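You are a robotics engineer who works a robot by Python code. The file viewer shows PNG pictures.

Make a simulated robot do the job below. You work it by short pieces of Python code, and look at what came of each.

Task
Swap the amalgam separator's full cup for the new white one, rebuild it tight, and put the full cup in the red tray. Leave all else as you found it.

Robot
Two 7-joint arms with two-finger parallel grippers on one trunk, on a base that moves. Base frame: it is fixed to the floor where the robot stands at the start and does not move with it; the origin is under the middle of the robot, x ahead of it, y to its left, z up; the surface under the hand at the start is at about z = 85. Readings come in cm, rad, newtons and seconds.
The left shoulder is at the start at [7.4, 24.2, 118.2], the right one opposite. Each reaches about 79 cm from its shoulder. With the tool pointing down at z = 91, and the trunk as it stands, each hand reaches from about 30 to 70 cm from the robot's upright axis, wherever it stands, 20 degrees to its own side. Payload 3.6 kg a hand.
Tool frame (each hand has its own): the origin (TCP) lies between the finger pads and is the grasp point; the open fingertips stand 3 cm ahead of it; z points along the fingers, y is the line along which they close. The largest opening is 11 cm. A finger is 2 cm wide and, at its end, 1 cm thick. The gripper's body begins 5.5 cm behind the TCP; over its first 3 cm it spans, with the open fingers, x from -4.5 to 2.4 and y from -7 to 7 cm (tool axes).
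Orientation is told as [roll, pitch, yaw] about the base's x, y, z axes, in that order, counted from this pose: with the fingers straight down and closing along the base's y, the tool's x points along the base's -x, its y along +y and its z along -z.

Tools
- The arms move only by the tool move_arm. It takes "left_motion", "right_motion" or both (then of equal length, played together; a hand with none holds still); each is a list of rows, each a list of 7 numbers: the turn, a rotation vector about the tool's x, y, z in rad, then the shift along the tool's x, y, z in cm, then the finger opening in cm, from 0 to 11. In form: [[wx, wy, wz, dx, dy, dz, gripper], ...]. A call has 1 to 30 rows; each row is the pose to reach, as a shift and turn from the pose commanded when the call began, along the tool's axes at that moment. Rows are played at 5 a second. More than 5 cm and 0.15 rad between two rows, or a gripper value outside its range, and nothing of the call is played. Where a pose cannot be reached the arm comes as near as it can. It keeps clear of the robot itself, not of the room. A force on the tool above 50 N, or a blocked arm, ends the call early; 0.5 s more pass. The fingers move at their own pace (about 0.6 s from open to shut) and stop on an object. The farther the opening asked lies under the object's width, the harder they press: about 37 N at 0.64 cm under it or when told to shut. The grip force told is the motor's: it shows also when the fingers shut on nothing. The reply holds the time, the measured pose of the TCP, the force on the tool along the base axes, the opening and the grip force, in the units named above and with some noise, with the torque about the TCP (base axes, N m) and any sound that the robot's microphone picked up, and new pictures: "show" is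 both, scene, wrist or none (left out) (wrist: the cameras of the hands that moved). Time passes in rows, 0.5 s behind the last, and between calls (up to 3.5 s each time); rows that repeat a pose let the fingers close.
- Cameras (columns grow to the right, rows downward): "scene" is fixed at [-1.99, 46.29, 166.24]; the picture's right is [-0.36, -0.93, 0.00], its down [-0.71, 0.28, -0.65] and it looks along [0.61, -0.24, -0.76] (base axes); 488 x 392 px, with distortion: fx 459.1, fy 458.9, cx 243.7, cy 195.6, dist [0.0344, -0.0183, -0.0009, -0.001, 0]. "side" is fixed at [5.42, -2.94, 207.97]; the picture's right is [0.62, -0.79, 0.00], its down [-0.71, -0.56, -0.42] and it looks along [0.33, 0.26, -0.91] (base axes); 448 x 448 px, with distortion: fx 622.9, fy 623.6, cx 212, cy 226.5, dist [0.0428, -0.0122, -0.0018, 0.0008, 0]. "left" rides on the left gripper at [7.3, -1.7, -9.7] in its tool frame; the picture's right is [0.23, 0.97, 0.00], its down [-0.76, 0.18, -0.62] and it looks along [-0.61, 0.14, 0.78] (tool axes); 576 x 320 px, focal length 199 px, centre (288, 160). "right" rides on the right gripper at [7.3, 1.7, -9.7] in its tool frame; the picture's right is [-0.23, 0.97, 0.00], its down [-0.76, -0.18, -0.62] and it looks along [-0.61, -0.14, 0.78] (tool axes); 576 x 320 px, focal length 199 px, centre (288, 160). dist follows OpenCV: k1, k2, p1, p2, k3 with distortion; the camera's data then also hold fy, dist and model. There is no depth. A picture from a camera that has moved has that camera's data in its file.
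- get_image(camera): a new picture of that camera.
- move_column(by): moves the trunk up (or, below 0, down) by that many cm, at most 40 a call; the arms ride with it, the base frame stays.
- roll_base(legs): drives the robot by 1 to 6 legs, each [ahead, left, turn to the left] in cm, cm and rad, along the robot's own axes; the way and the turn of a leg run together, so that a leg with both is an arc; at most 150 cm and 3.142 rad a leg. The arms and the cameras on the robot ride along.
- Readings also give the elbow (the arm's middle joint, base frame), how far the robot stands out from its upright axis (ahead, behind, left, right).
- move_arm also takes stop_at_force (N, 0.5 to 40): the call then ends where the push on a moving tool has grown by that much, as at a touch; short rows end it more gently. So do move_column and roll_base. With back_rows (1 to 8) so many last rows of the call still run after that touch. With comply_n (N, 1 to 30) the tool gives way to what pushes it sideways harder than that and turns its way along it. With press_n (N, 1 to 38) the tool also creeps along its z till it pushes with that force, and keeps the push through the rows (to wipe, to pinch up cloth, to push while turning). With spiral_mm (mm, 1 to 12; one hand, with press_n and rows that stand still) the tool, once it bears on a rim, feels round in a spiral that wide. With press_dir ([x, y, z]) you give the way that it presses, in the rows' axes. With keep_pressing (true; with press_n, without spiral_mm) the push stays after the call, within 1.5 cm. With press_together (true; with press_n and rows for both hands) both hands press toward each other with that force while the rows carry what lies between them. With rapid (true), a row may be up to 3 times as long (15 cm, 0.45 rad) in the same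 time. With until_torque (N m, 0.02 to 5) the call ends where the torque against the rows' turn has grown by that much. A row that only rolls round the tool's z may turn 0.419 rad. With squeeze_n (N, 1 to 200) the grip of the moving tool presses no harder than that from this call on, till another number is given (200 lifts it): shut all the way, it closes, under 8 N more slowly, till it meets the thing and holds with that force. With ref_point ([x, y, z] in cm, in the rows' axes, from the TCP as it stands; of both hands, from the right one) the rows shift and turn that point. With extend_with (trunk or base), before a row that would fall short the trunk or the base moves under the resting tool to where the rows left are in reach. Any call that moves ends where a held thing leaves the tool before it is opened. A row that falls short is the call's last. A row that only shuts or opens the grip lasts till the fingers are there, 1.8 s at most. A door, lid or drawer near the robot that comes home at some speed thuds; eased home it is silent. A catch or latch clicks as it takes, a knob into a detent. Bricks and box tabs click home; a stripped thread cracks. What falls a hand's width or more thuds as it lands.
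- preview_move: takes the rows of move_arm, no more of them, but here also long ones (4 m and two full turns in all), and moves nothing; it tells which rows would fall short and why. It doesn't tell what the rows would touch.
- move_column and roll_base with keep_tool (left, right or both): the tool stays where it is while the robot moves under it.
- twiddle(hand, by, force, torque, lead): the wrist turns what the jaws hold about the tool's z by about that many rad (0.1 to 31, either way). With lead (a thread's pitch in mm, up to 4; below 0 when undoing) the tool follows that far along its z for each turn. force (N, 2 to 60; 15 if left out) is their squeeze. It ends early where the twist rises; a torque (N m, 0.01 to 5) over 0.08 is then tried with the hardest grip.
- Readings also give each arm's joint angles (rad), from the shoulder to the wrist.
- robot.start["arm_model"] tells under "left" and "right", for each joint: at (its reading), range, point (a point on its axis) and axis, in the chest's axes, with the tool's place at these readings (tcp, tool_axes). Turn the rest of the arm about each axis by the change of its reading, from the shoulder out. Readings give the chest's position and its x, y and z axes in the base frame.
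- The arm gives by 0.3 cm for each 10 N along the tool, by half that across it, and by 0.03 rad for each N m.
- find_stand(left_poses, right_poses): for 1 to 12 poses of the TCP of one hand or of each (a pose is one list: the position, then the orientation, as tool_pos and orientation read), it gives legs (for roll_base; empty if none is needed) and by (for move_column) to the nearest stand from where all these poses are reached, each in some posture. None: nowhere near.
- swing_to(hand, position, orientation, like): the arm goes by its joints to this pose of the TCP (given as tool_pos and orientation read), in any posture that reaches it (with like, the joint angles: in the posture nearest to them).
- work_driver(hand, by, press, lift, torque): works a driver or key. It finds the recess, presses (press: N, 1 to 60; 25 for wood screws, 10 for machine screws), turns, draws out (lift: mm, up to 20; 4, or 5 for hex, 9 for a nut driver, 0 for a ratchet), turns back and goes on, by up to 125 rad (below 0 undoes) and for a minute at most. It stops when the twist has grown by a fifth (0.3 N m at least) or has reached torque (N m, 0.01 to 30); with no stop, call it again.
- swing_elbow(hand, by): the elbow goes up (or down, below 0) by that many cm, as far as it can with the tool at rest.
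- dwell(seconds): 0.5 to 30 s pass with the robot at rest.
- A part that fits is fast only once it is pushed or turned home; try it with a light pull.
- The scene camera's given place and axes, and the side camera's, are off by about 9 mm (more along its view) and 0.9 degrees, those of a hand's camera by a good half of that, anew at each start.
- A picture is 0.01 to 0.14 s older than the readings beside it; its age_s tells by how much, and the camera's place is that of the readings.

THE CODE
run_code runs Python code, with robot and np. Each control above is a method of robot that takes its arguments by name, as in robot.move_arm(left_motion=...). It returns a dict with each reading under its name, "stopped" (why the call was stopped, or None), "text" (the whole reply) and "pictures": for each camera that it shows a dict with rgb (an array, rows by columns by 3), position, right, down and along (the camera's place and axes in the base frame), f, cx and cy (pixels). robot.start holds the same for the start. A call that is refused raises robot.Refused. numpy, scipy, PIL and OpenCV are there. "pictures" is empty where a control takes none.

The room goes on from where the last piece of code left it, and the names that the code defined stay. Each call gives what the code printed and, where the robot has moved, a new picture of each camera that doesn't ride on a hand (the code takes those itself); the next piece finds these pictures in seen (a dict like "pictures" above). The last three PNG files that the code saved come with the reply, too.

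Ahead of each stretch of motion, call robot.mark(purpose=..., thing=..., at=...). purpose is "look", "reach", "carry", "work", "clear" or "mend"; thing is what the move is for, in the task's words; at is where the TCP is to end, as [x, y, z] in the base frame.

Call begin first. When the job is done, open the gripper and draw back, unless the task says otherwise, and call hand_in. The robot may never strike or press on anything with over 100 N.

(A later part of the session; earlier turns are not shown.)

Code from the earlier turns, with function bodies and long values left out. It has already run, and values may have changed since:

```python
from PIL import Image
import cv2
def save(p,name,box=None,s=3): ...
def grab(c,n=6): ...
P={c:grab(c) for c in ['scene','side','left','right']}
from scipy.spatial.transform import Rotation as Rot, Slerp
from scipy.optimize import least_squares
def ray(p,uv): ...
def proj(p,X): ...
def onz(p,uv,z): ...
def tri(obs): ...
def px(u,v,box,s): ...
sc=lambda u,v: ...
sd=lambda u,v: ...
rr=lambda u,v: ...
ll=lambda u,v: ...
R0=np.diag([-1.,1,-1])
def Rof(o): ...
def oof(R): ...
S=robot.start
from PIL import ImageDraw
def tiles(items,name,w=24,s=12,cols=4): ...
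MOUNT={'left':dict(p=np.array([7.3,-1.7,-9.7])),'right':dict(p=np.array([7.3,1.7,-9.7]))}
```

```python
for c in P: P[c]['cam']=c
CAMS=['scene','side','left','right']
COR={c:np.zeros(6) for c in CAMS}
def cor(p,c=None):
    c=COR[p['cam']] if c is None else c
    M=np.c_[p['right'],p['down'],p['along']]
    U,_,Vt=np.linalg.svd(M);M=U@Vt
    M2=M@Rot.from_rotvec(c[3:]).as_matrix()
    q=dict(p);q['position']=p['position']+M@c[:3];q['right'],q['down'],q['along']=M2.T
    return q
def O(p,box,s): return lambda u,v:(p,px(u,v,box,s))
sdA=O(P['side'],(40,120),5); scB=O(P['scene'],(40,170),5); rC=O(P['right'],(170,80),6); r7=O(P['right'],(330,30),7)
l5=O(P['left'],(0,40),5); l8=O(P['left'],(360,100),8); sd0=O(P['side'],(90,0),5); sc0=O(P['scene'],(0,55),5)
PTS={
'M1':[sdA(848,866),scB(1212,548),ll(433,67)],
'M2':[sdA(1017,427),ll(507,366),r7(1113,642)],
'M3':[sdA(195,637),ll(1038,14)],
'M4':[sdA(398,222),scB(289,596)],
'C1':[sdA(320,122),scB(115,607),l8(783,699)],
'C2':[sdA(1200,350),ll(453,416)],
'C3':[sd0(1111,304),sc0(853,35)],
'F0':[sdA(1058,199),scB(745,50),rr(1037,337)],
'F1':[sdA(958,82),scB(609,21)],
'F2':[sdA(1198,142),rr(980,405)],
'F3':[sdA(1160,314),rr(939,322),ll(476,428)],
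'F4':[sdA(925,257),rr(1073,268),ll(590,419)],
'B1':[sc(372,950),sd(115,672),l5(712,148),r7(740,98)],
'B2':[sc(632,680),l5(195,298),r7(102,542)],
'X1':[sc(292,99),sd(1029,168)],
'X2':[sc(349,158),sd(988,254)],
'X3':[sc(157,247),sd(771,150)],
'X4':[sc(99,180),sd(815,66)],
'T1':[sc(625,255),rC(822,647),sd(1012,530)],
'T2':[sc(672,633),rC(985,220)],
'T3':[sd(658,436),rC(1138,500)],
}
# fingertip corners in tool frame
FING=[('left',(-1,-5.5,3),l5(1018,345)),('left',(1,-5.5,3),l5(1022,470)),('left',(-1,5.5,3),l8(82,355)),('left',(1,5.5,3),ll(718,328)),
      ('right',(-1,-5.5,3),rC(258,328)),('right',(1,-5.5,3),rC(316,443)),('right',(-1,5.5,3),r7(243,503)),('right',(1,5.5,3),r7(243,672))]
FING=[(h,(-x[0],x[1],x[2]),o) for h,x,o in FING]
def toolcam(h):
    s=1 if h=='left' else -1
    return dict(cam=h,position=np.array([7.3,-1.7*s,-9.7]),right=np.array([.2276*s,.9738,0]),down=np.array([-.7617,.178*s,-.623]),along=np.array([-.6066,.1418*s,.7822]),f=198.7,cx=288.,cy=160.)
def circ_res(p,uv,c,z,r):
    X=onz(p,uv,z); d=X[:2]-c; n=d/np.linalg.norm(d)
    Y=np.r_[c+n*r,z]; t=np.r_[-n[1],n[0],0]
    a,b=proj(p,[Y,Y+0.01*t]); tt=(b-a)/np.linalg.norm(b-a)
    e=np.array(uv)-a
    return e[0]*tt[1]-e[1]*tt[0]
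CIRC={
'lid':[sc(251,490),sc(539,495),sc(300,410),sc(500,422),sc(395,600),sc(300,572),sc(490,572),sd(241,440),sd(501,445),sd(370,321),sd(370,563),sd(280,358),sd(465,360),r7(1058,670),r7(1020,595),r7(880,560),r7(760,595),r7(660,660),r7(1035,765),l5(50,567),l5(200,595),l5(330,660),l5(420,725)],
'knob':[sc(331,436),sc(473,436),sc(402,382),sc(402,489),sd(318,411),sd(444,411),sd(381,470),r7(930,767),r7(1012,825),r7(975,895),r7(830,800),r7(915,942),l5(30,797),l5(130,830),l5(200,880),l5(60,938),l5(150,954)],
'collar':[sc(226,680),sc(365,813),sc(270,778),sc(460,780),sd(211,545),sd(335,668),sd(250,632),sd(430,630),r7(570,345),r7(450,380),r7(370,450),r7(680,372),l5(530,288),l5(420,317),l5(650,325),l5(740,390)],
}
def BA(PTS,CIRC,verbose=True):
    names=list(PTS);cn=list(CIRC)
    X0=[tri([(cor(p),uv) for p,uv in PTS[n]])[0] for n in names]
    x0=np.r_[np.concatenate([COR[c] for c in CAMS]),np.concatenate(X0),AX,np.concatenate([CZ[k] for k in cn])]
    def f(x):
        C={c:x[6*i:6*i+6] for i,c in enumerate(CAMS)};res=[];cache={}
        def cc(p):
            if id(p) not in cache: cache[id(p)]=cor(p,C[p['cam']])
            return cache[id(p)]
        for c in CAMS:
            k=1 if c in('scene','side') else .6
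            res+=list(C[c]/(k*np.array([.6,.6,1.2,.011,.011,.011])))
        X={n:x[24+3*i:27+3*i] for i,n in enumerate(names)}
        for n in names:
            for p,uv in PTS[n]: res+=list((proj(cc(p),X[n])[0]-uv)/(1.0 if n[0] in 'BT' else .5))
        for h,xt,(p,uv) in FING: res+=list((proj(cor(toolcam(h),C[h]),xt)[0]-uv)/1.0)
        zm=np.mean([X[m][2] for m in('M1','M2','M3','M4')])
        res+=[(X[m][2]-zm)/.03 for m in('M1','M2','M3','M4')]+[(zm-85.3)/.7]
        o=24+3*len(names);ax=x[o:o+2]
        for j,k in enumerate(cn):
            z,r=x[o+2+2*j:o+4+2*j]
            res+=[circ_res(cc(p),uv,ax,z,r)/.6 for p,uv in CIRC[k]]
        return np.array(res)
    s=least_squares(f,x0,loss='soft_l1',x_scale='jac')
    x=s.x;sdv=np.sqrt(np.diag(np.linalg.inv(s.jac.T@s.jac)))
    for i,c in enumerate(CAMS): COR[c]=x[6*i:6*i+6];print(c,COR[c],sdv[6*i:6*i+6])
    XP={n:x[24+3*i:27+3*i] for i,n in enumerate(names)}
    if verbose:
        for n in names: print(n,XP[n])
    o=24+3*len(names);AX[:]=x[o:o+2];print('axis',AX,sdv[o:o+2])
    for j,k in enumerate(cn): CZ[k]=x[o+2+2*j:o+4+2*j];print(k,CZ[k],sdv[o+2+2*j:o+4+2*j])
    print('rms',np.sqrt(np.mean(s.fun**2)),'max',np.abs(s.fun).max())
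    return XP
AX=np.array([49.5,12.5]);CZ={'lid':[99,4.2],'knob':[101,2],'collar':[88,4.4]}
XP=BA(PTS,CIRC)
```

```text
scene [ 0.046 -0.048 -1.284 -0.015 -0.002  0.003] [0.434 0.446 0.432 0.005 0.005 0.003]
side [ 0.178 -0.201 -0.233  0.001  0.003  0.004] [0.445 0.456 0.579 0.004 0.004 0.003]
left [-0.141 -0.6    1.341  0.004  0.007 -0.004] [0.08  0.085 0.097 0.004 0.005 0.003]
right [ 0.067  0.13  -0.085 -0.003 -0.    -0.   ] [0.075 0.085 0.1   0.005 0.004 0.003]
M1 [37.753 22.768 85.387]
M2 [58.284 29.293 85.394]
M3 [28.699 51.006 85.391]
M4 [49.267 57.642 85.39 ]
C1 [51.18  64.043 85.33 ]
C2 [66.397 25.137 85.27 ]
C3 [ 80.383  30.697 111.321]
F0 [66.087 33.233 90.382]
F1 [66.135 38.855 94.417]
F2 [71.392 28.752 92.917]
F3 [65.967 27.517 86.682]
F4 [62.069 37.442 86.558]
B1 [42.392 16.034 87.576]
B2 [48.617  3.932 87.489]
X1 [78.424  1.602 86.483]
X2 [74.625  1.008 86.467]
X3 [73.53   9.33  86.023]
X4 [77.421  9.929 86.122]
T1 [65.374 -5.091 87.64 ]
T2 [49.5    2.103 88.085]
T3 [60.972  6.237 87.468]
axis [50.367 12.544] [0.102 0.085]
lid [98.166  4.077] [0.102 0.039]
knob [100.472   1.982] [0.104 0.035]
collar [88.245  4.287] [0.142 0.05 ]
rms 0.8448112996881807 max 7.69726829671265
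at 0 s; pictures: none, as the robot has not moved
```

```python
def circle(c,z,r,n=90):
    a=np.linspace(0,2*np.pi,n);return np.c_[c[0]+r*np.cos(a),c[1]+r*np.sin(a),np.full(n,z)]
def over(p,curves,box,s):
    im=Image.fromarray(p['rgb']).crop(box);im=im.resize((int(im.width*s),int(im.height*s)),Image.BICUBIC)
    d=ImageDraw.Draw(im);q=cor(p)
    for cv in curves:
        for u,v in (proj(q,cv)-box[:2]+.5)*s: d.ellipse((u-1,v-1,u+1,v+1),fill=(255,0,255))
    return im
def hcat(ims,name):
    out=Image.new('RGB',(sum(i.width for i in ims),max(i.height for i in ims)));x=0
    for i in ims: out.paste(i,(x,0));x+=i.width
    out.save(name)
for k in CIRC: print(k,np.round([circ_res(cor(p),uv,AX,*CZ[k]) for p,uv in CIRC[k]],1))
for n in PTS: print(n,[ (proj(cor(p),XP[n])[0]-uv).round(1).tolist() for p,uv in PTS[n]])
print([(proj(cor(toolcam(h)),xt)[0]-uv).round(1).tolist() for h,xt,(p,uv) in FING])
rim=[l8(410,630),l8(445,555),l8(530,480),l8(620,437),l8(710,422),l8(800,440),l8(839,500),l8(810,575),l8(720,655),l8(620,702),l8(520,715),l8(440,690),scB(379,550),scB(392,516)]
bot=[l8(262,350),l8(320,275),l8(400,228),l8(480,211),l8(540,220)]
def f(x): return [circ_res(cor(p),uv,x[:2],x[2],x[3]) for p,uv in rim]+[circ_res(cor(p),uv,x[:2],85.39,x[3]) for p,uv in bot]
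s=least_squares(f,[46,50,91,2.8]);print(s.x,s.fun.round(1));NEW=s.x
cv=[circle(AX,*CZ[k]) for k in CZ]+[circle(AX,CZ['lid'][0],CZ['knob'][1])]
hcat([over(P['scene'],cv,(270,150,345,255),7),over(P['side'],cv,(245,225,330,310),8)],'a.png')
hcat([over(P['left'],cv,(0,80,180,240),4),over(P['right'],cv,(360,60,500,180),5)],'b.png')
over(P['left'],[circle(NEW[:2],NEW[2],NEW[3]),circle(NEW[:2],85.39,NEW[3])],(360,100,500,220),6).save('c.png')
```

```text
lid [-0.2 -0.3  0.2 -0.7 -0.4 -0.8  0.5 -0.5  0.  -0.2 -0.5  0.5 -0.4  0.4 -0.1 -0.6  0.2  1.6  0.3  0.2 -1.3  0.1  1. ]
knob [-0.2 -0.  -0.3 -0.3  0.1  0.1  0.1 -0.1  0.3  0.4  0.6  0.2 -0.7 -0.9  0.7 -0.7 -0.3]
collar [-0.  -0.   0.1  0.8 -0.3  0.1 -0.2  0.7  0.1 -0.3  0.3 -0.4  0.2  0.  -0.1 -0.4]
M1 [[-0.3, -0.2], [-0.2, -0.1], [-0.2, -0.0]]
M2 [[-0.0, 0.1], [0.2, -0.1], [-0.1, 0.2]]
M3 [[-0.1, -0.1], [-0.1, -0.0]]
M4 [[-0.0, 0.3], [-0.1, -0.2]]
C1 [[0.2, -0.2], [0.1, 0.5], [0.0, 0.2]]
C2 [[0.1, 0.3], [0.2, 0.2]]
C3 [[0.0, 0.0], [-0.0, -0.0]]
F0 [[-0.2, 0.3], [-0.2, -0.2], [-0.1, 0.1]]
F1 [[-0.0, -0.0], [0.0, 0.0]]
F2 [[3.8, -0.1], [0.3, -0.5]]
F3 [[-1.1, 0.0], [-0.4, -0.2], [-0.0, 0.8]]
F4 [[-0.4, -0.2], [0.0, 0.2], [-0.3, -0.3]]
B1 [[0.0, -0.4], [0.2, -0.1], [0.1, -0.1], [-0.0, -0.2]]
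B2 [[-0.3, -0.3], [-0.0, -0.0], [-0.1, -0.2]]
X1 [[0.1, 0.1], [0.0, -0.1]]
X2 [[0.3, 0.3], [0.0, -0.4]]
X3 [[-0.2, -0.2], [-0.0, 0.2]]
X4 [[-0.0, -0.0], [-0.0, 0.0]]
T1 [[-0.1, 0.3], [-0.4, 0.3], [-0.2, -0.2]]
T2 [[-0.2, -0.5], [-0.1, -0.3]]
T3 [[0.4, 0.1], [0.3, -0.2]]
[[0.0, -1.6], [-0.1, 1.5], [1.2, -1.0], [-0.7, 1.4], [0.0, -1.0], [1.7, 0.7], [-0.4, -0.5], [-0.6, 1.2]]
[45.033 50.715 91.531  2.925] [-0.2  0.4  0.2 -0.2 -0.2 -0.3 -0.2  0.3  0.3 -0.2 -0.3 -0.3  0.5 -0.1  0.2  0.1  0.1  0.1  0. ]
at 0 s; pictures: a.png, b.png, c.png
```

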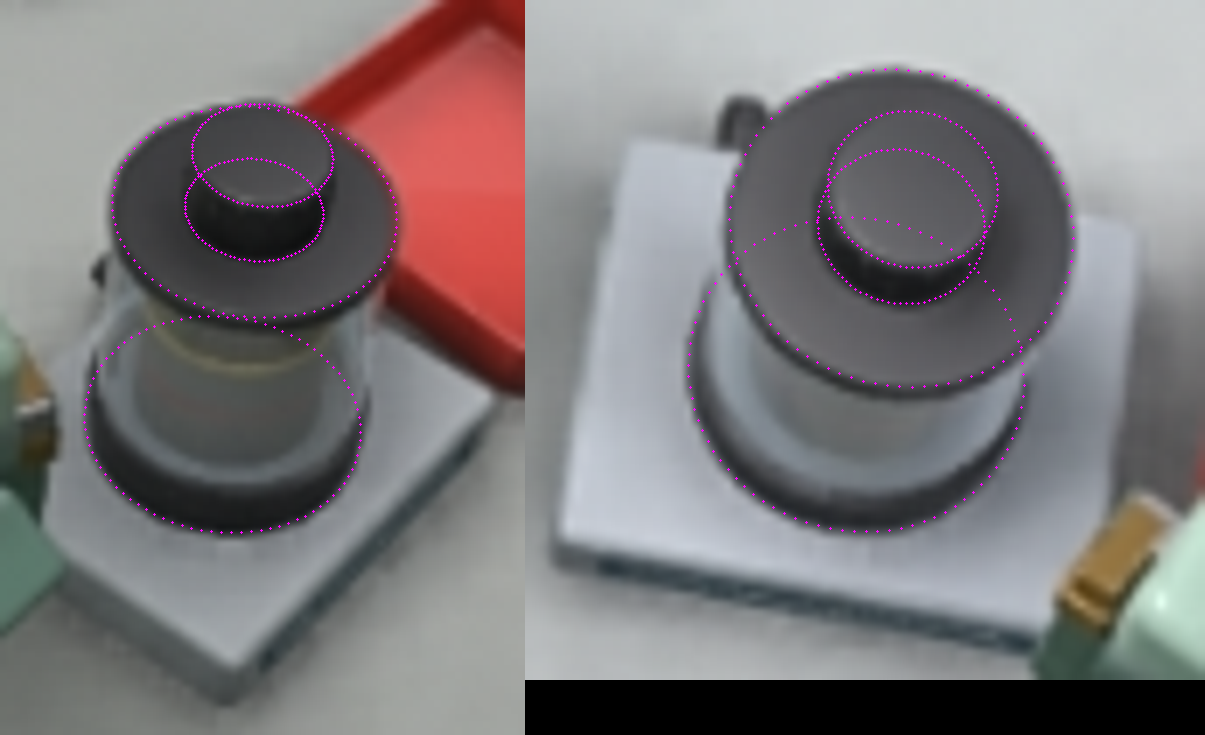

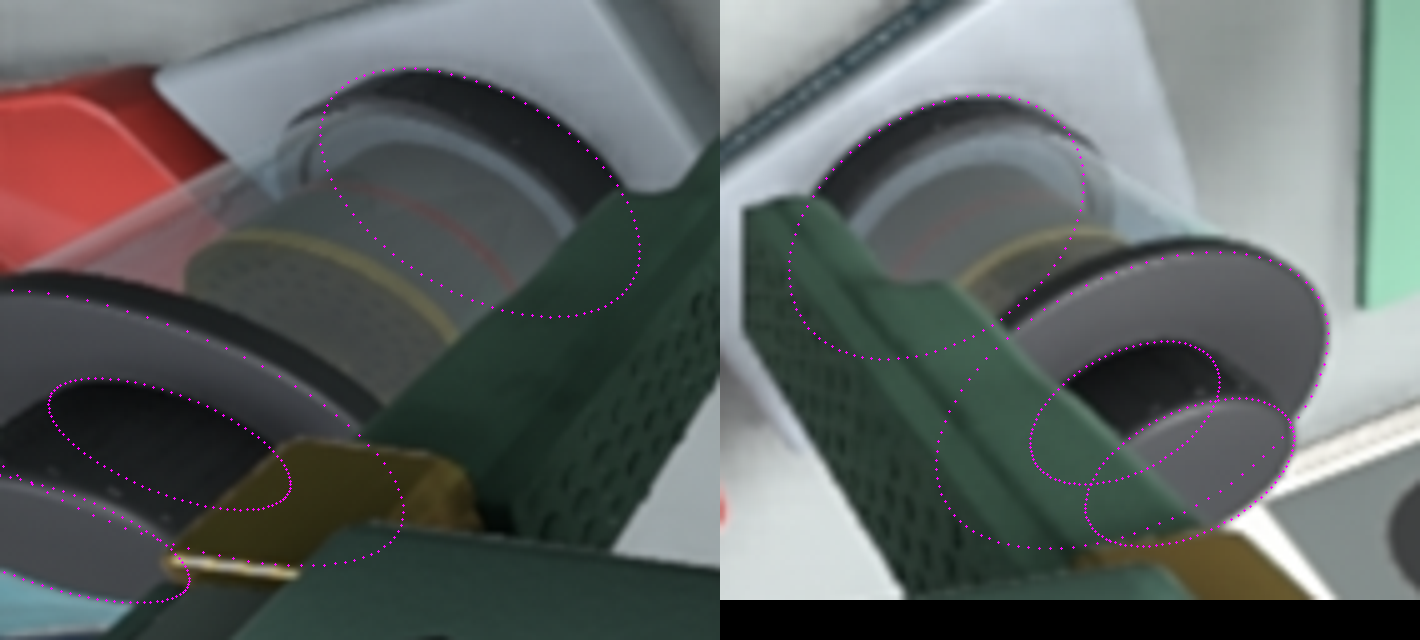

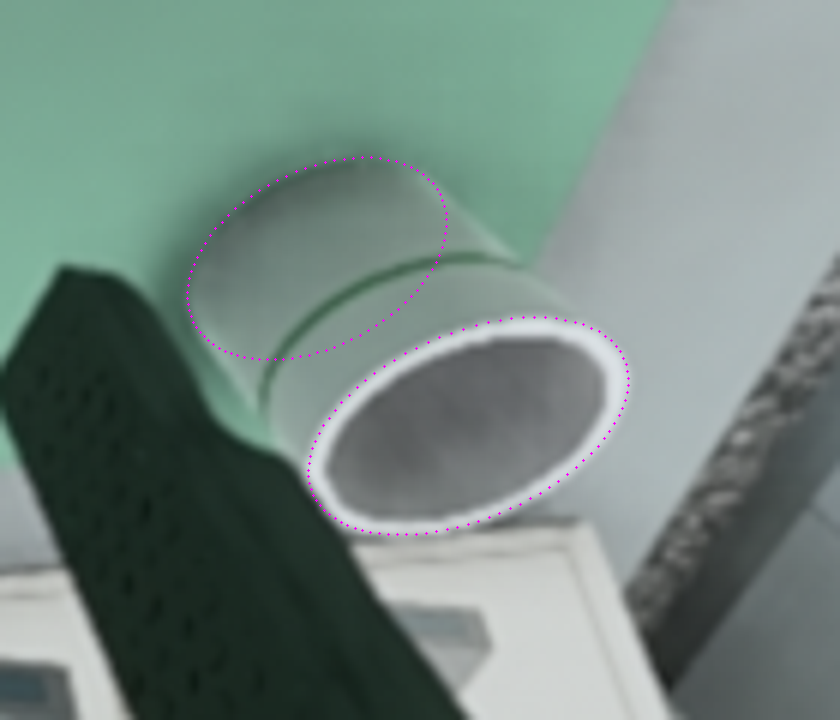

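```python
PTS.pop('F2')
FING=[(h,(0.88*x[0],x[1],x[2]),o) for h,x,o in FING]
XP=BA(PTS,CIRC,False)
from scipy.interpolate import CubicSpline, PchipInterpolator
ST=dict(robot.start)
def upd(r,show=True):
    for k,v in r.items():
        if k!='pictures': ST[k]=v
    if show: print(r['text'])
    return r
def pose(h): return np.array(ST[h+'_tool_pos'],float),Rof(ST[h+'_orientation'])
def Rz(yaw): return Rof([0,0,yaw])
GR={'left':11.,'right':11.}
def rounded(pts,rad):
    pts=[np.array(p,float) for p in pts];out=[pts[0]]
    for i in range(1,len(pts)-1):
        a,b,c=pts[i-1],pts[i],pts[i+1];la,lc=np.linalg.norm(a-b),np.linalg.norm(c-b)
        r=rad[i-1] if np.ndim(rad) else rad
        ra=min(r,la*(1 if i==1 else .5));rc=min(r,lc*(1 if i==len(pts)-2 else .5))
        A=b+(a-b)/la*ra;C=b+(c-b)/lc*rc
        out+=[(1-t)**2*A+2*t*(1-t)*b+t*t*C for t in np.linspace(0,1,15)]
    out.append(pts[-1]);return np.array(out)
def prof(n,a=.3):
    t=(np.arange(n)+.5)/n;v=np.minimum(1,np.minimum(t,1-t)/a);return np.cumsum(v)/v.sum()
def plan(h,way,R=None,grip=None,rad=4,v=3.6,n=None,turn=(0,1),gr=(0,1)):
    p0,Ra=pose(h);Rb=Ra if R is None else R
    C=rounded([p0]+list(way),rad);L=np.r_[0,np.cumsum(np.linalg.norm(np.diff(C,axis=0),axis=1))]
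    rv=Rot.from_matrix(Ra.T@Rb).as_rotvec()
    if n is None: n=int(np.ceil(max(L[-1]/v,np.linalg.norm(rv)/.14/(turn[1]-turn[0]),1.4)/.7))
    g0=GR[h];g1=g0 if grip is None else grip;rows=[]
    for s in prof(n):
        p=np.array([np.interp(s*L[-1],L,C[:,k]) for k in range(3)])
        a=np.clip((s-turn[0])/(turn[1]-turn[0]),0,1);b=np.clip((s-gr[0])/(gr[1]-gr[0]),0,1)
        rows.append([float(x) for x in np.r_[rv*a,Ra.T@(p-p0),np.clip(g0+(g1-g0)*b,0,11)]])
    return rows
def go(left=None,right=None,**kw):
    a={}
    if left is not None: a['left_motion']=left
    if right is not None: a['right_motion']=right
    r=robot.move_arm(**a,**kw)
    if left is not None: GR['left']=left[-1][6]
    if right is not None: GR['right']=right[-1][6]
    return upd(r)
rows=plan('left',[[42.5,27,107],[AX[0],AX[1],106.5]],Rz(-2.0),7,rad=6)
print(len(rows));print(robot.preview_move(left_motion=rows)['text'])
def rel(h,p,R,g):
    p0,Ra=pose(h);return [float(x) for x in np.r_[Rot.from_matrix(Ra.T@R).as_rotvec(),Ra.T@(np.array(p)-p0),g]]
test=[rows[-1]]+[rel('left',[*AX,101.5],Rz(y),4.8) for y in [-2,-2.5,-3,-2.5,-2,-1.5,-1,-.5,0,.5,1]]
print(robot.preview_move(left_motion=test)['text'])
```

```text
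scene [ 0.074 -0.053 -1.264 -0.015 -0.003  0.002] [0.436 0.447 0.42  0.005 0.005 0.003]
side [ 0.27  -0.199 -0.195  0.001  0.002  0.003] [0.458 0.455 0.568 0.004 0.004 0.003]
left [-0.157 -0.589  1.375  0.004  0.008 -0.004] [0.079 0.065 0.079 0.004 0.005 0.002]
right [ 0.08   0.149 -0.021 -0.002  0.     0.001] [0.071 0.08  0.093 0.004 0.004 0.003]
axis [50.415 12.557] [0.097 0.084]
lid [98.128  4.074] [0.096 0.04 ]
knob [100.435   1.978] [0.097 0.035]
collar [88.207  4.29 ] [0.14 0.05]
rms 0.5971339995252122 max 2.5802214957280465
21
every row is in reach
every row is in reach
at 0 s; pictures: scene, side
```

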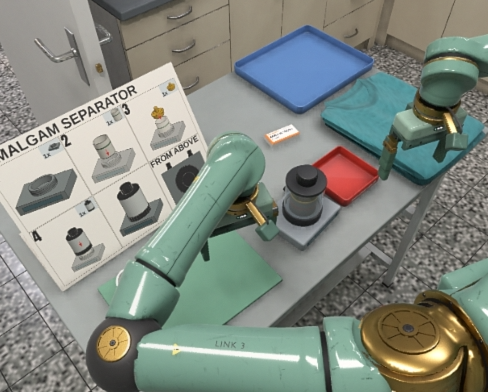

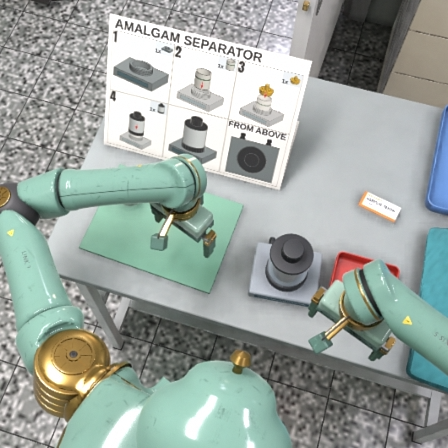

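```python
robot.mark(purpose='reach',thing="amalgam separator's cover",at=[float(AX[0]),float(AX[1]),101.5])
go(left=rows)
def G(c,n=5):
    p=grab(c,n);p['cam']=c;return p
L1=G('left');R1=G('right')
cv=[circle(AX,*CZ[k]) for k in CZ]+[circle(AX,CZ['lid'][0],CZ['knob'][1])]
over(L1,cv,(150,0,430,200),5).save('a.png')
save(L1,'b.png',None,2)
```

```text
clock: 5.2
left_tool_pos: [50.43, 12.41, 106.54]
left_orientation: [0.0, -0.004, -1.996]
left_wrist_force: [-0.1, -0.5, 0.1]
left_moment: [0.04, -0.02, -0.02]
left_gripper_width: 7.07
left_grip_force: 0.1
left_joint angles: [1.651, 0.487, -1.239, 1.644, 2.429, -2.384, 0.044]
left_elbow: [36.26, 36.19, 117.09]
right_tool_pos: [40.94, -3.65, 107.65]
right_orientation: [-0.001, 0.001, 0.001]
right_wrist_force: [-0.6, 0.5, -0.3]
right_moment: [0.02, 0.03, 0.01]
right_gripper_width: 11.01
right_grip_force: 0.1
right_joint angles: [2.1, 0.347, -1.714, 1.874, -1.775, 1.756, -2.201]
right_elbow: [35.53, -32.39, 128.89]
left joints allow a turn about the tool's z of: [3.316, -3.84]
trunk travel left (down, up): [-29.8, 46.5]
robot x, y, heading: [0.02, -0.01, -0.003]
stands out: [56.5, 27.3, 43.5, 37.8]
chest position: [5.51, -0.04, 118.37]
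chest axes: [[0.9887, 0.0, -0.15], [0.0, 1.0, -0.0001], [0.15, 0.0001, 0.9887]]
at 5 s; pictures: scene, side, a.png, b.png
```

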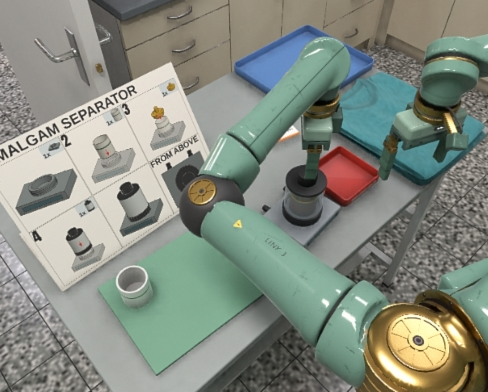

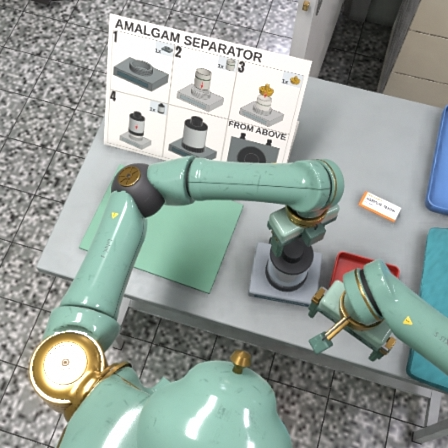

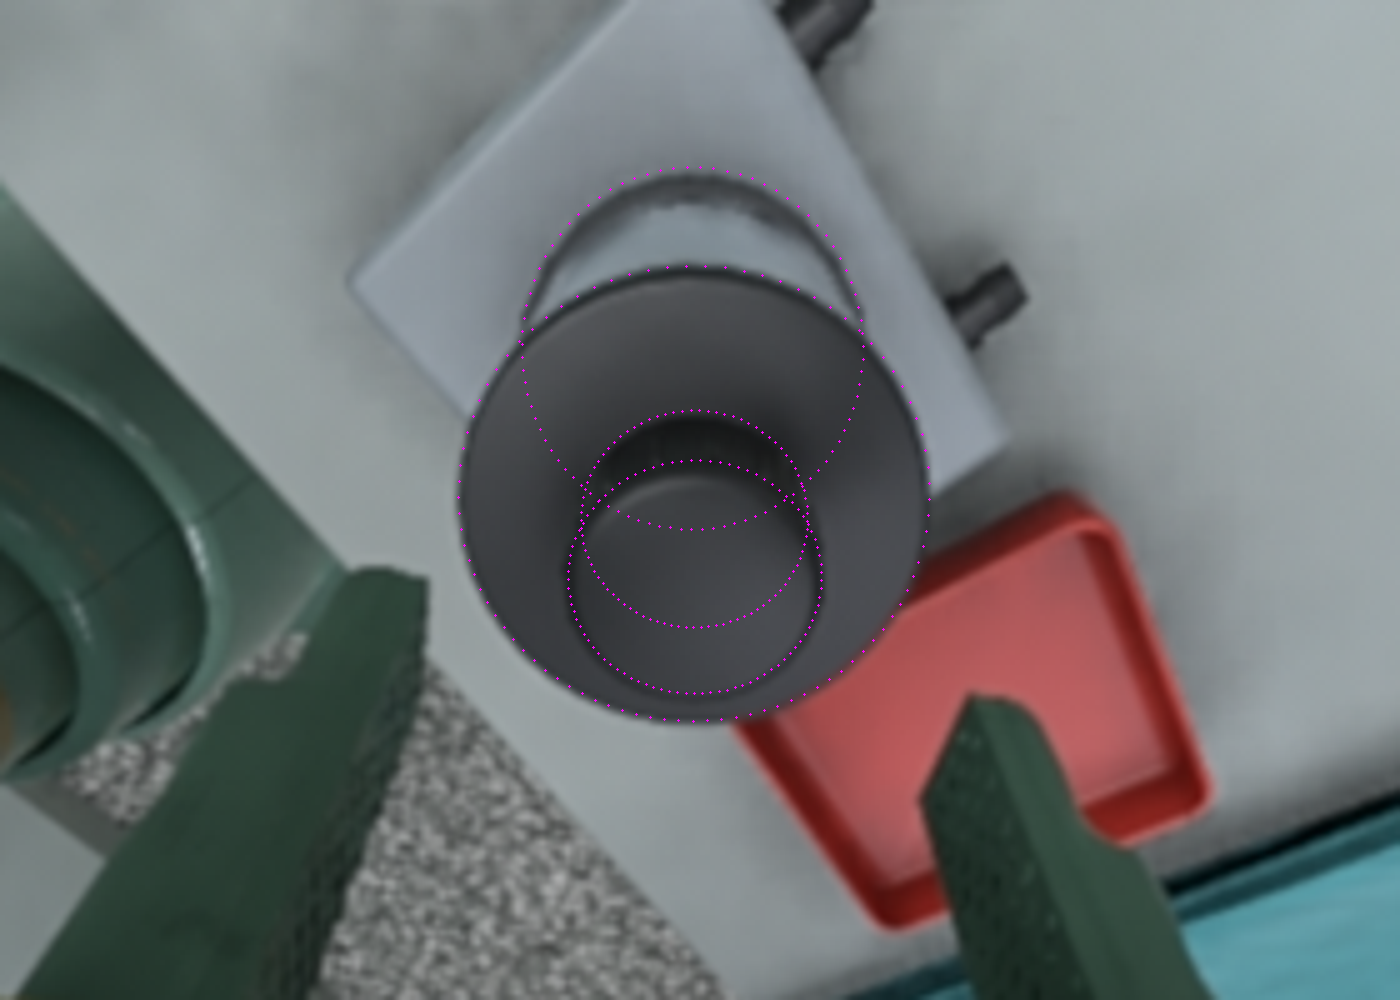

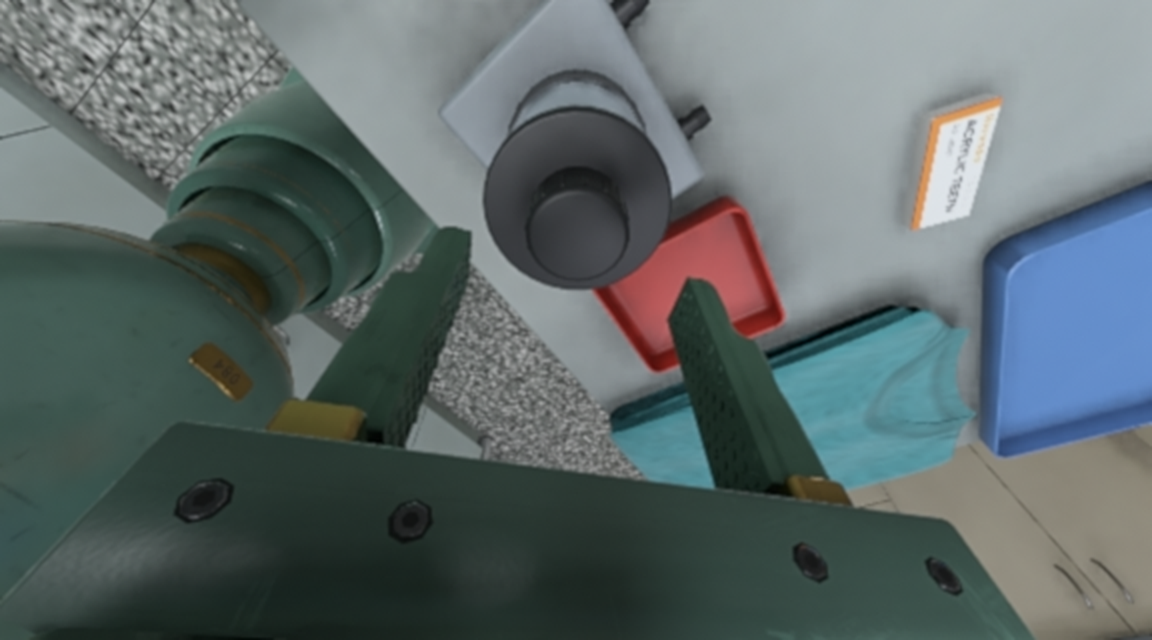

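```python
a5=O(L1,(150,0),5);a2=O(L1,(0,0),2)
PTS['B1'].append(a5(352,286));PTS['T1'].append(a5(1206,803));PTS['T3'].append(a5(1108,527))
PTS['X1'].append(a2(969,215));PTS['X2'].append(a2(912,230))
CIRC['lid']+=[a5(460,500),a5(931,500),a5(695,724),a5(695,277),a5(527,661),a5(862,661)]
CIRC['knob']+=[a5(695,476),a5(572,587),a5(818,587),a5(695,699)]
XP=BA(PTS,CIRC,False)
SC1=G('scene');SD1=G('side')
cv=[circle(NEW[:2],NEW[2],NEW[3]),circle(NEW[:2],85.39,NEW[3])]
hcat([over(SC1,cv,(105,255,165,315),12),over(SC1,[],(105,255,165,315),12)],'a.png')
```

```text
scene [ 0.37  -0.52  -1.225 -0.02  -0.005  0.003] [0.391 0.425 0.387 0.004 0.004 0.003]
side [ 0.383 -0.249 -0.227  0.     0.002  0.005] [0.446 0.437 0.509 0.003 0.003 0.003]
left [-0.116 -0.588  1.33   0.004  0.004 -0.004] [0.057 0.058 0.065 0.003 0.003 0.002]
right [ 0.1    0.161 -0.011 -0.001 -0.002  0.001] [0.066 0.076 0.086 0.004 0.003 0.003]
axis [50.38 12.46] [0.037 0.04 ]
lid [98.171  4.073] [0.069 0.023]
knob [100.485   1.946] [0.068 0.023]
collar [88.254  4.299] [0.114 0.046]
rms 0.625044177359843 max 2.8139437775533422
at 5 s; pictures: a.png
```

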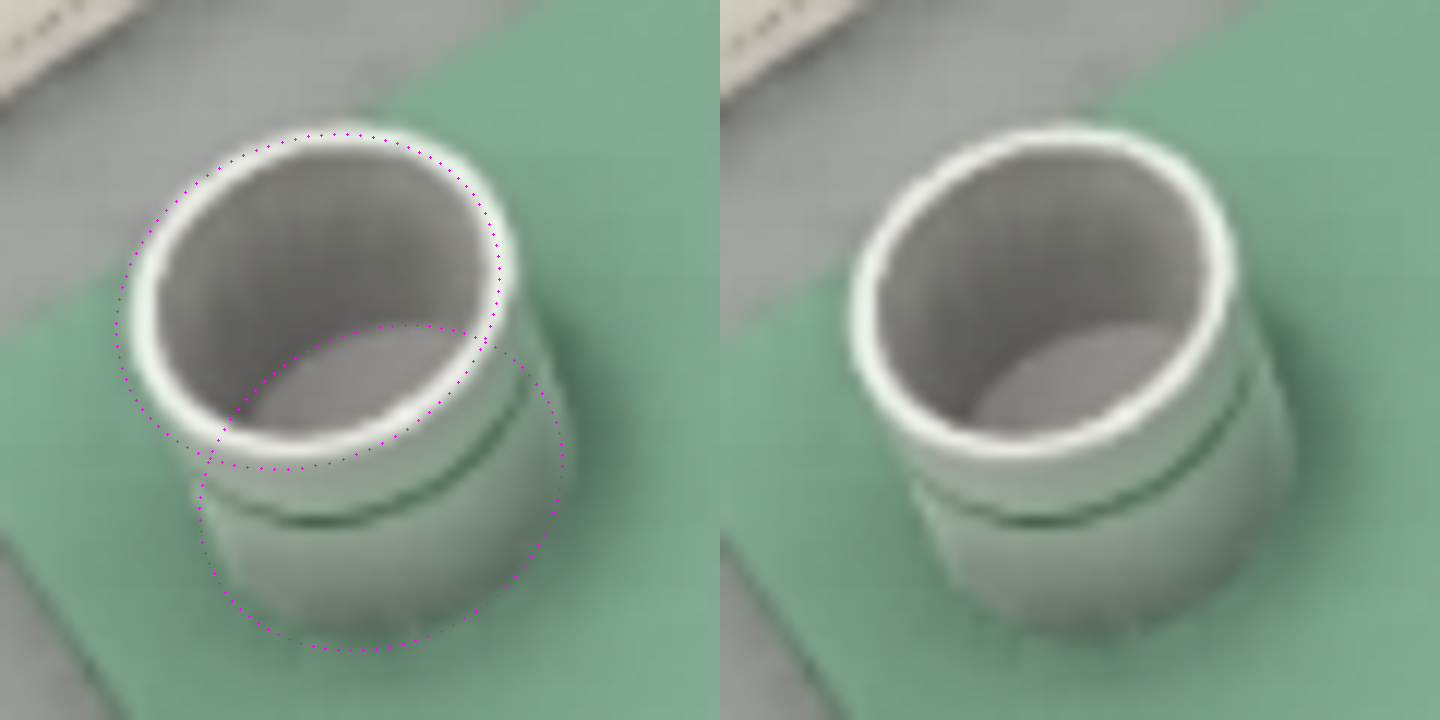

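```python
rows=plan('left',[[AX[0],AX[1],101.45]],Rz(-2.0),5.2,v=2)
rows+= [rows[-1][:6]+[0.]]*3
go(left=rows)
L2=G('left');R2=G('right')
cv=[circle(AX,*CZ[k]) for k in CZ]+[circle(AX,CZ['lid'][0],CZ['knob'][1])]
over(L2,cv,(150,0,430,220),4).save('a.png')
over(R2,[],(330,30,520,190),6).save('b.png')
```

```text
clock: 7.3
left_tool_pos: [50.41, 12.45, 101.52]
left_orientation: [0.002, 0.004, -2.005]
left_wrist_force: [4.9, -3.9, 1.3]
left_mean force: [4.61, -3.22, 1.59]
left_moment: [0.12, -0.02, -0.01]
left_gripper_width: 4.07
left_grip_force: 36.5
left_joint angles: [1.515, 0.494, -1.216, 1.677, 2.267, -2.328, -0.017]
left_elbow: [35.64, 36.42, 113.32]
right_tool_pos: [41.1, -3.73, 107.61]
right_orientation: [-0.001, 0.001, 0.001]
right_wrist_force: [0.2, 0.3, -0.4]
right_mean force: [0.02, 0.27, 0.01]
right_moment: [-0.01, 0.02, -0.01]
right_gripper_width: 11.01
right_grip_force: 0.2
right_joint angles: [2.1, 0.347, -1.714, 1.874, -1.775, 1.756, -2.201]
right_elbow: [35.53, -32.39, 128.89]
left joints allow a turn about the tool's z of: [3.316, -3.84]
trunk travel left (down, up): [-29.8, 46.5]
robot x, y, heading: [0.02, -0.01, -0.003]
stands out: [56.5, 27.3, 43.7, 37.9]
chest position: [5.5, -0.03, 118.41]
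chest axes: [[0.9886, -0.0001, -0.1505], [0.0001, 1.0, 0.0004], [0.1505, -0.0004, 0.9886]]
at 7 s; pictures: scene, side, a.png, b.png
```

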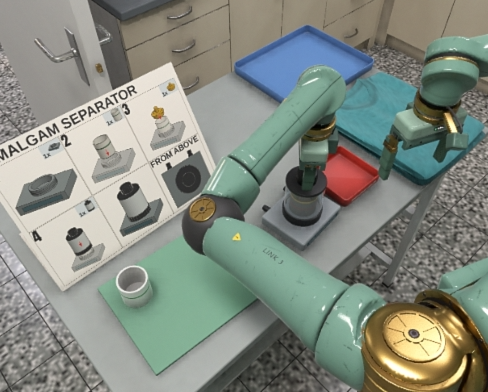

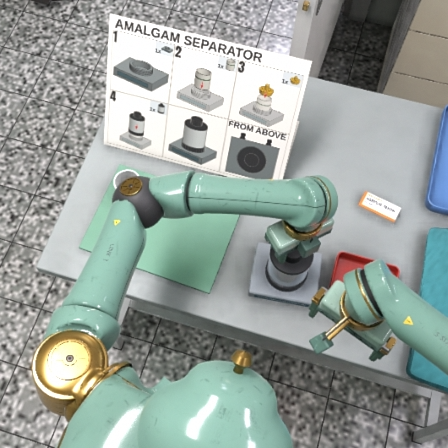

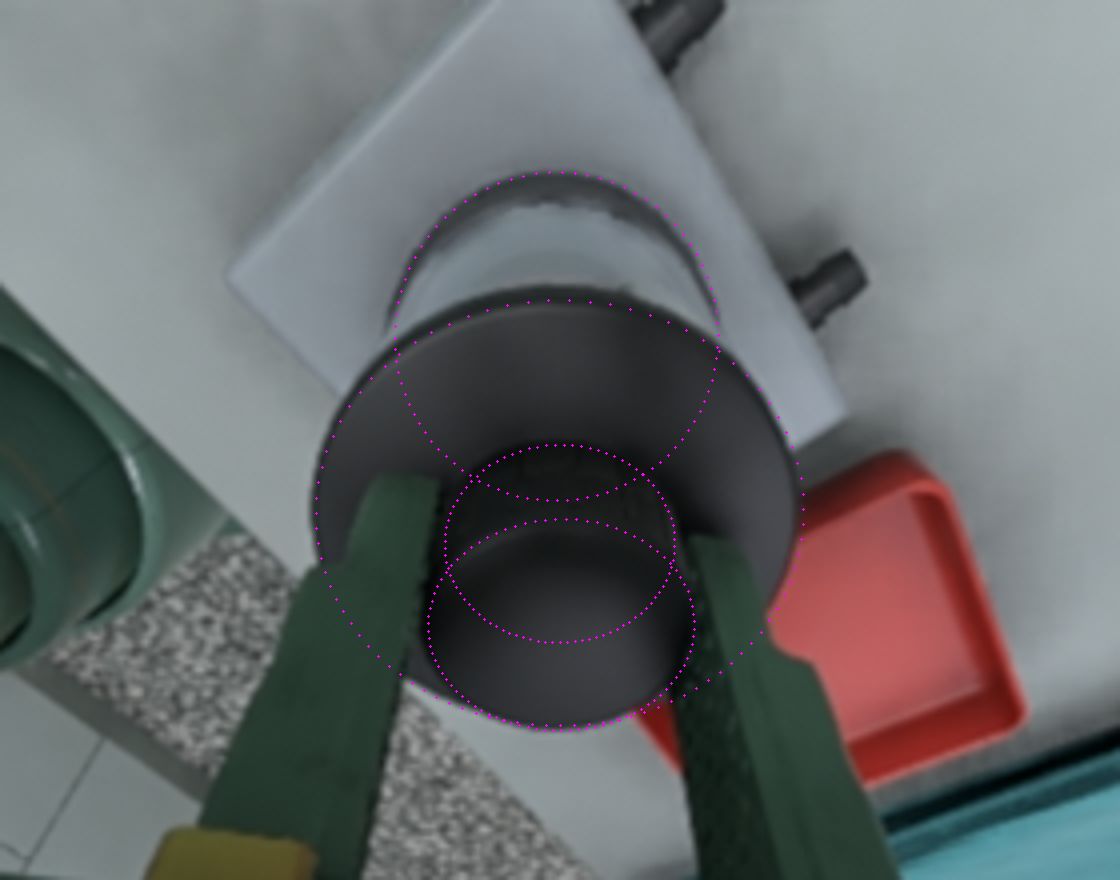

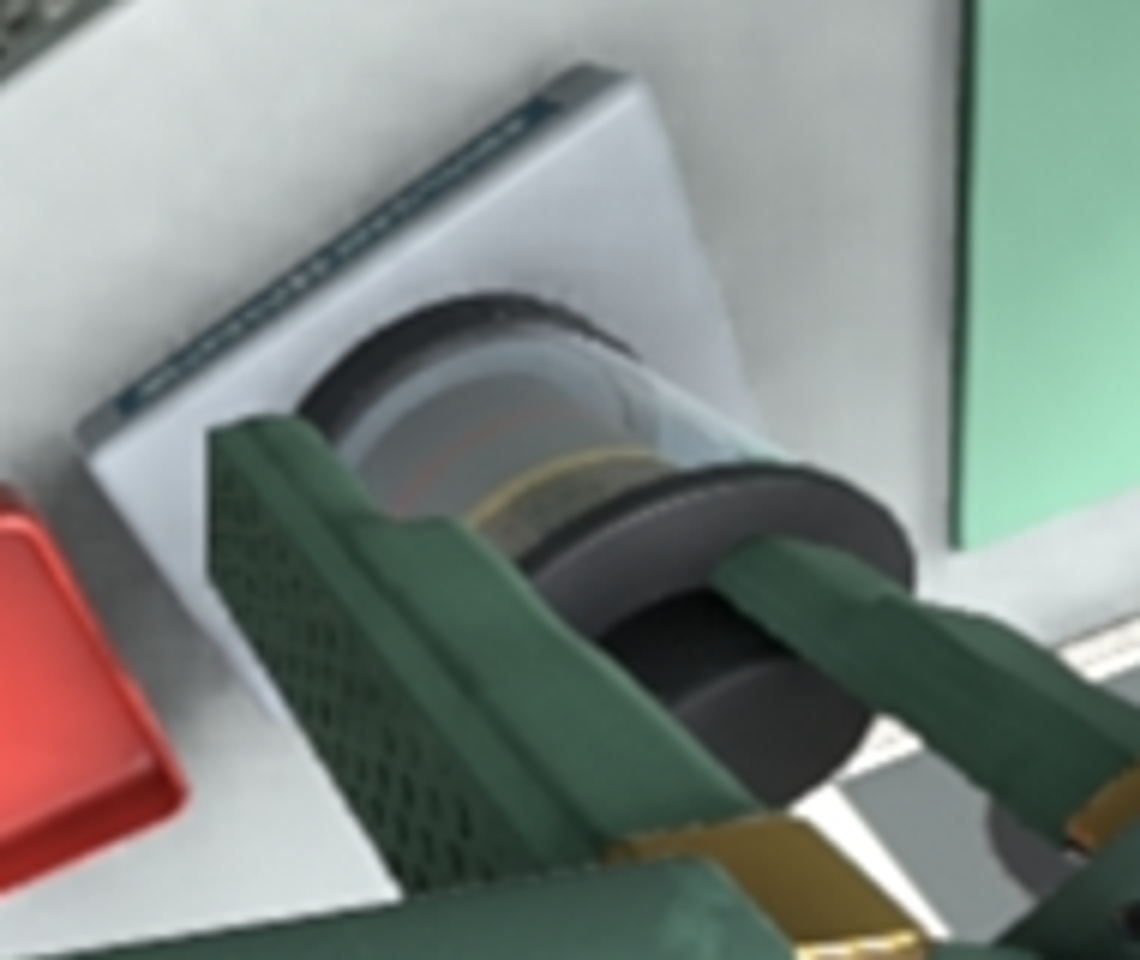

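```python
def brief(r,h='left'):
    ks=['clock','stopped']+[h+'_'+k for k in ['tool_pos','orientation','wrist_force','mean force','moment','gripper_width','grip_force','joint angles']]
    print({k:(np.round(r[k],3).tolist() if not isinstance(r[k],(str,type(None))) else r[k]) for k in ks if k in r})
    known=('clock','left_','right_','trunk travel','robot x','stands out','chest')
    for l in r['text'].splitlines():
        if not l.startswith(known): print('  >',l)
def go(left=None,right=None,**kw):
    a={}
    if left is not None: a['left_motion']=left
    if right is not None: a['right_motion']=right
    r=robot.move_arm(**a,**kw);upd(r,False)
    if left is not None: GR['left']=left[-1][6];brief(r,'left')
    if right is not None: GR['right']=right[-1][6];brief(r,'right')
    return r
def drow(h,d,yaw,g):
    _,R=pose(h);return [float(x) for x in np.r_[0,0,-yaw,R.T@np.array(d,float),g]]
robot.mark(purpose='work',thing="amalgam separator's cover",at=[50.4,12.45,101.6])
r=go(left=[drow('left',[.06,-.04,0],y,0) for y in (.05,.10)])
R3=G('right')
hcat([over(R2,[],(330,30,520,190),4),over(R3,[],(330,30,520,190),4)],'a.png')
```

```text
{'clock': 8.1, 'stopped': None, 'left_tool_pos': [50.41, 12.45, 101.52], 'left_orientation': [0.003, 0.005, -1.913], 'left_wrist_force': [4.7, -3.3, 3.0], 'left_moment': [-0.03, 0.06, -0.29], 'left_gripper_width': 4.07, 'left_grip_force': 36.5, 'left_joint angles': [1.531, 0.497, -1.239, 1.676, 2.262, -2.3, 0.061]}
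  > left joints allow a turn about the tool's z of: [3.316, -3.84]
at 8 s; pictures: scene, side, a.png
```

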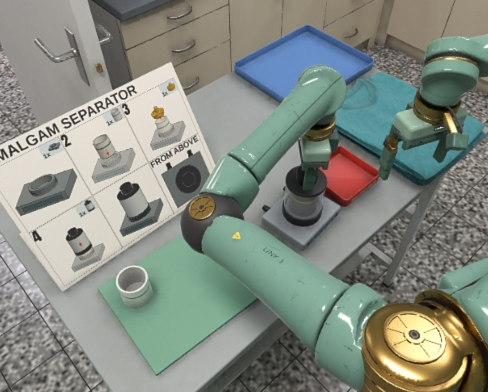

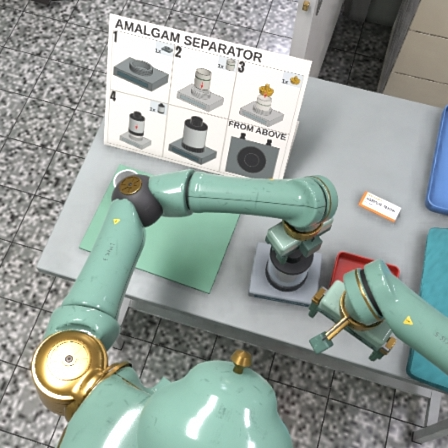

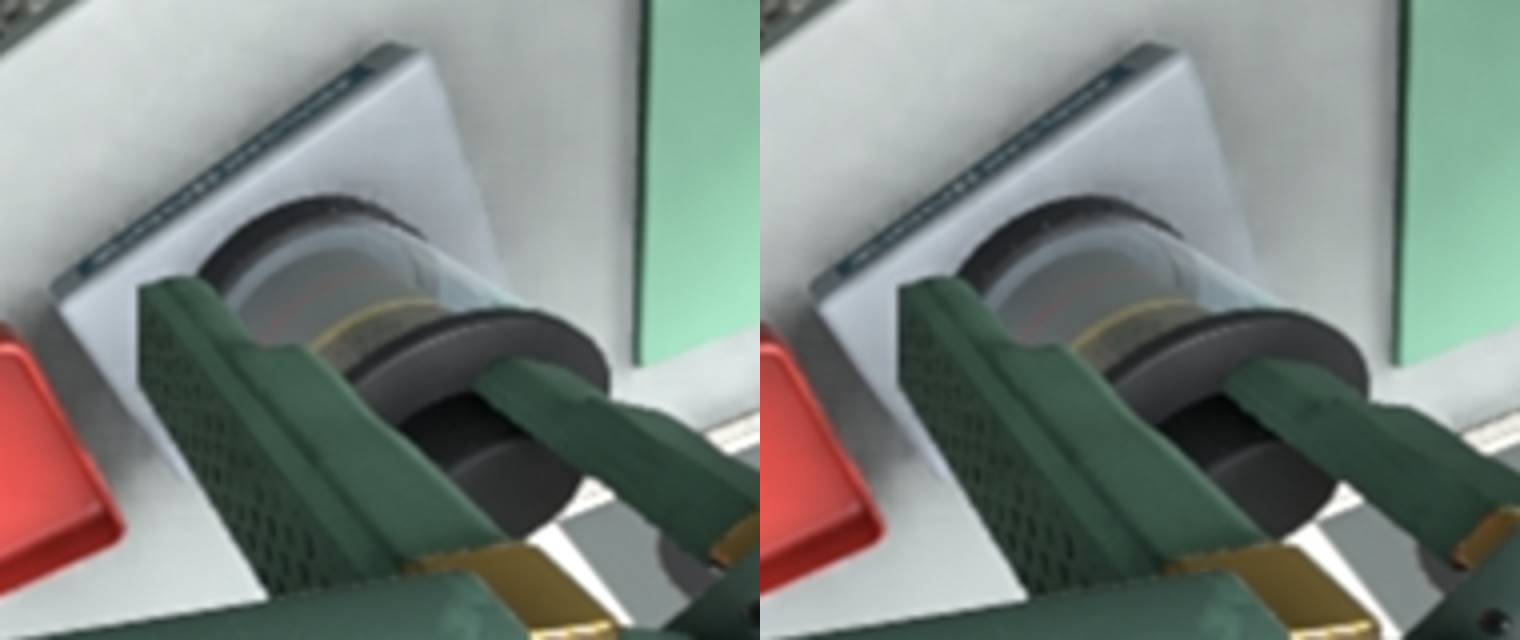

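```python
r=go(left=[drow('left',[.03,-.02,y*.3/6.283],y,0) for y in (.12,.25)])
R3=G('right')
hcat([over(R2,[],(330,30,520,190),4),over(R3,[],(330,30,520,190),4)],'a.png')
```

```text
{'clock': 8.8, 'stopped': None, 'left_tool_pos': [50.41, 12.44, 101.54], 'left_orientation': [0.002, 0.003, -1.666], 'left_wrist_force': [5.7, -0.2, 1.3], 'left_moment': [0.02, -0.01, -0.17], 'left_gripper_width': 4.07, 'left_grip_force': 36.9, 'left_joint angles': [1.574, 0.506, -1.297, 1.676, 2.255, -2.234, 0.272]}
  > left joints allow a turn about the tool's z of: [3.665, -3.491]
at 9 s; pictures: scene, side, a.png
```

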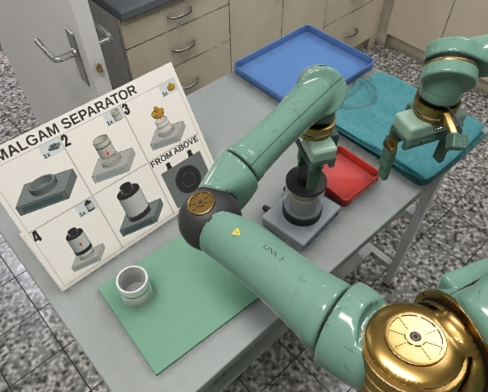

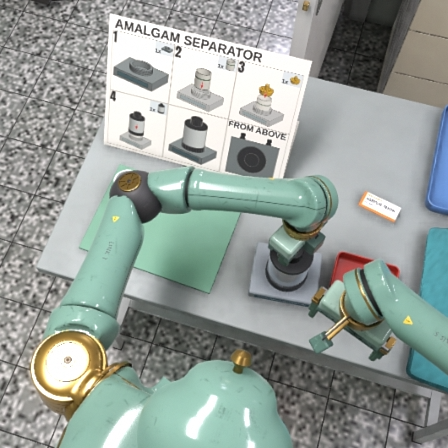

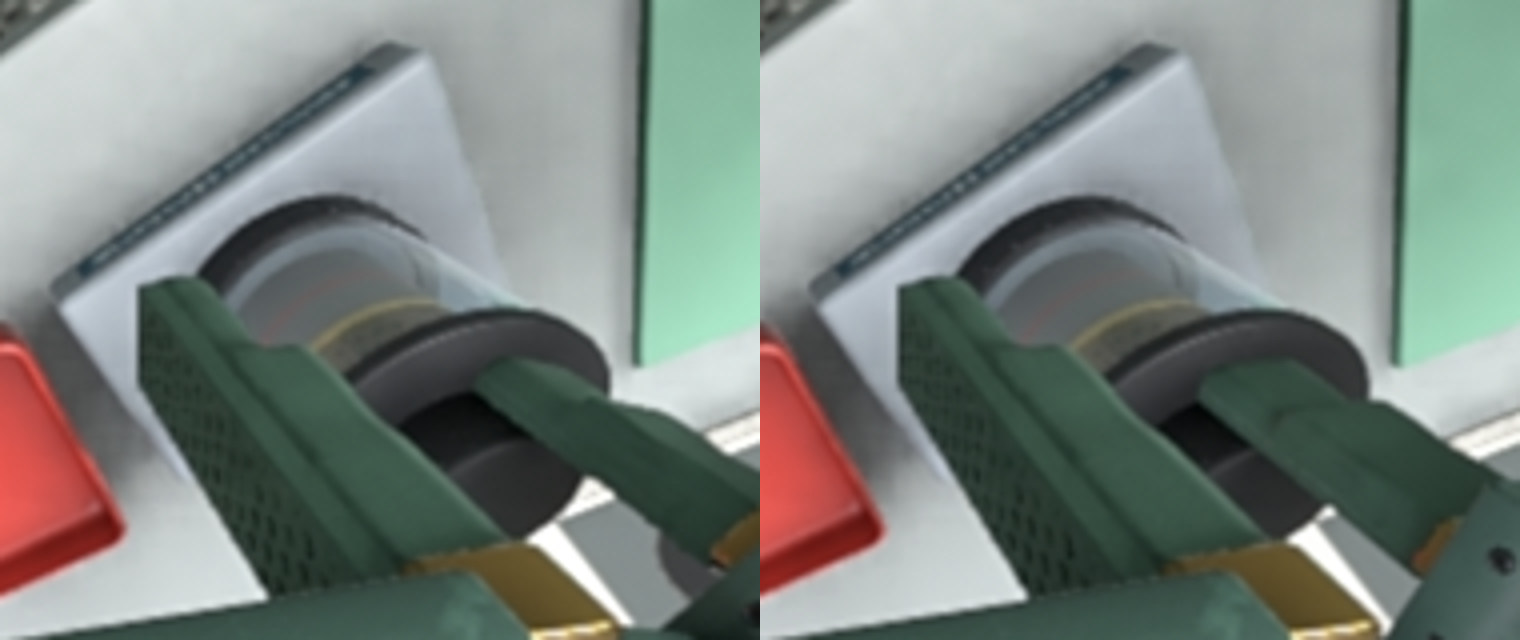

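```python
r=robot.twiddle(hand='left',by=-16,force=25,torque=0.6,lead=-3);upd(r,False);brief(r)
R3=G('right');L3=G('left')
hcat([over(R2,[],(330,30,520,190),4),over(R3,[],(330,30,520,190),4)],'a.png')
over(L3,[],(150,0,430,220),4).save('b.png')
```

```text
{'clock': 43.2, 'stopped': 'it has come off its thread and is still held', 'left_tool_pos': [50.56, 12.45, 102.71], 'left_orientation': [0.014, 0.001, 1.505], 'left_wrist_force': [0.0, 0.2, -1.9], 'left_moment': [0.02, 0.0, 0.01], 'left_gripper_width': 4.06, 'left_grip_force': 21.6, 'left_joint angles': [2.218, 0.403, -2.168, 1.646, 2.45, -1.419, 2.92]}
  > fingers rolled: -15.708
  > strokes: 6
  > stopped: it has come off its thread and is still held
at 43 s; pictures: scene, side, a.png, b.png
```

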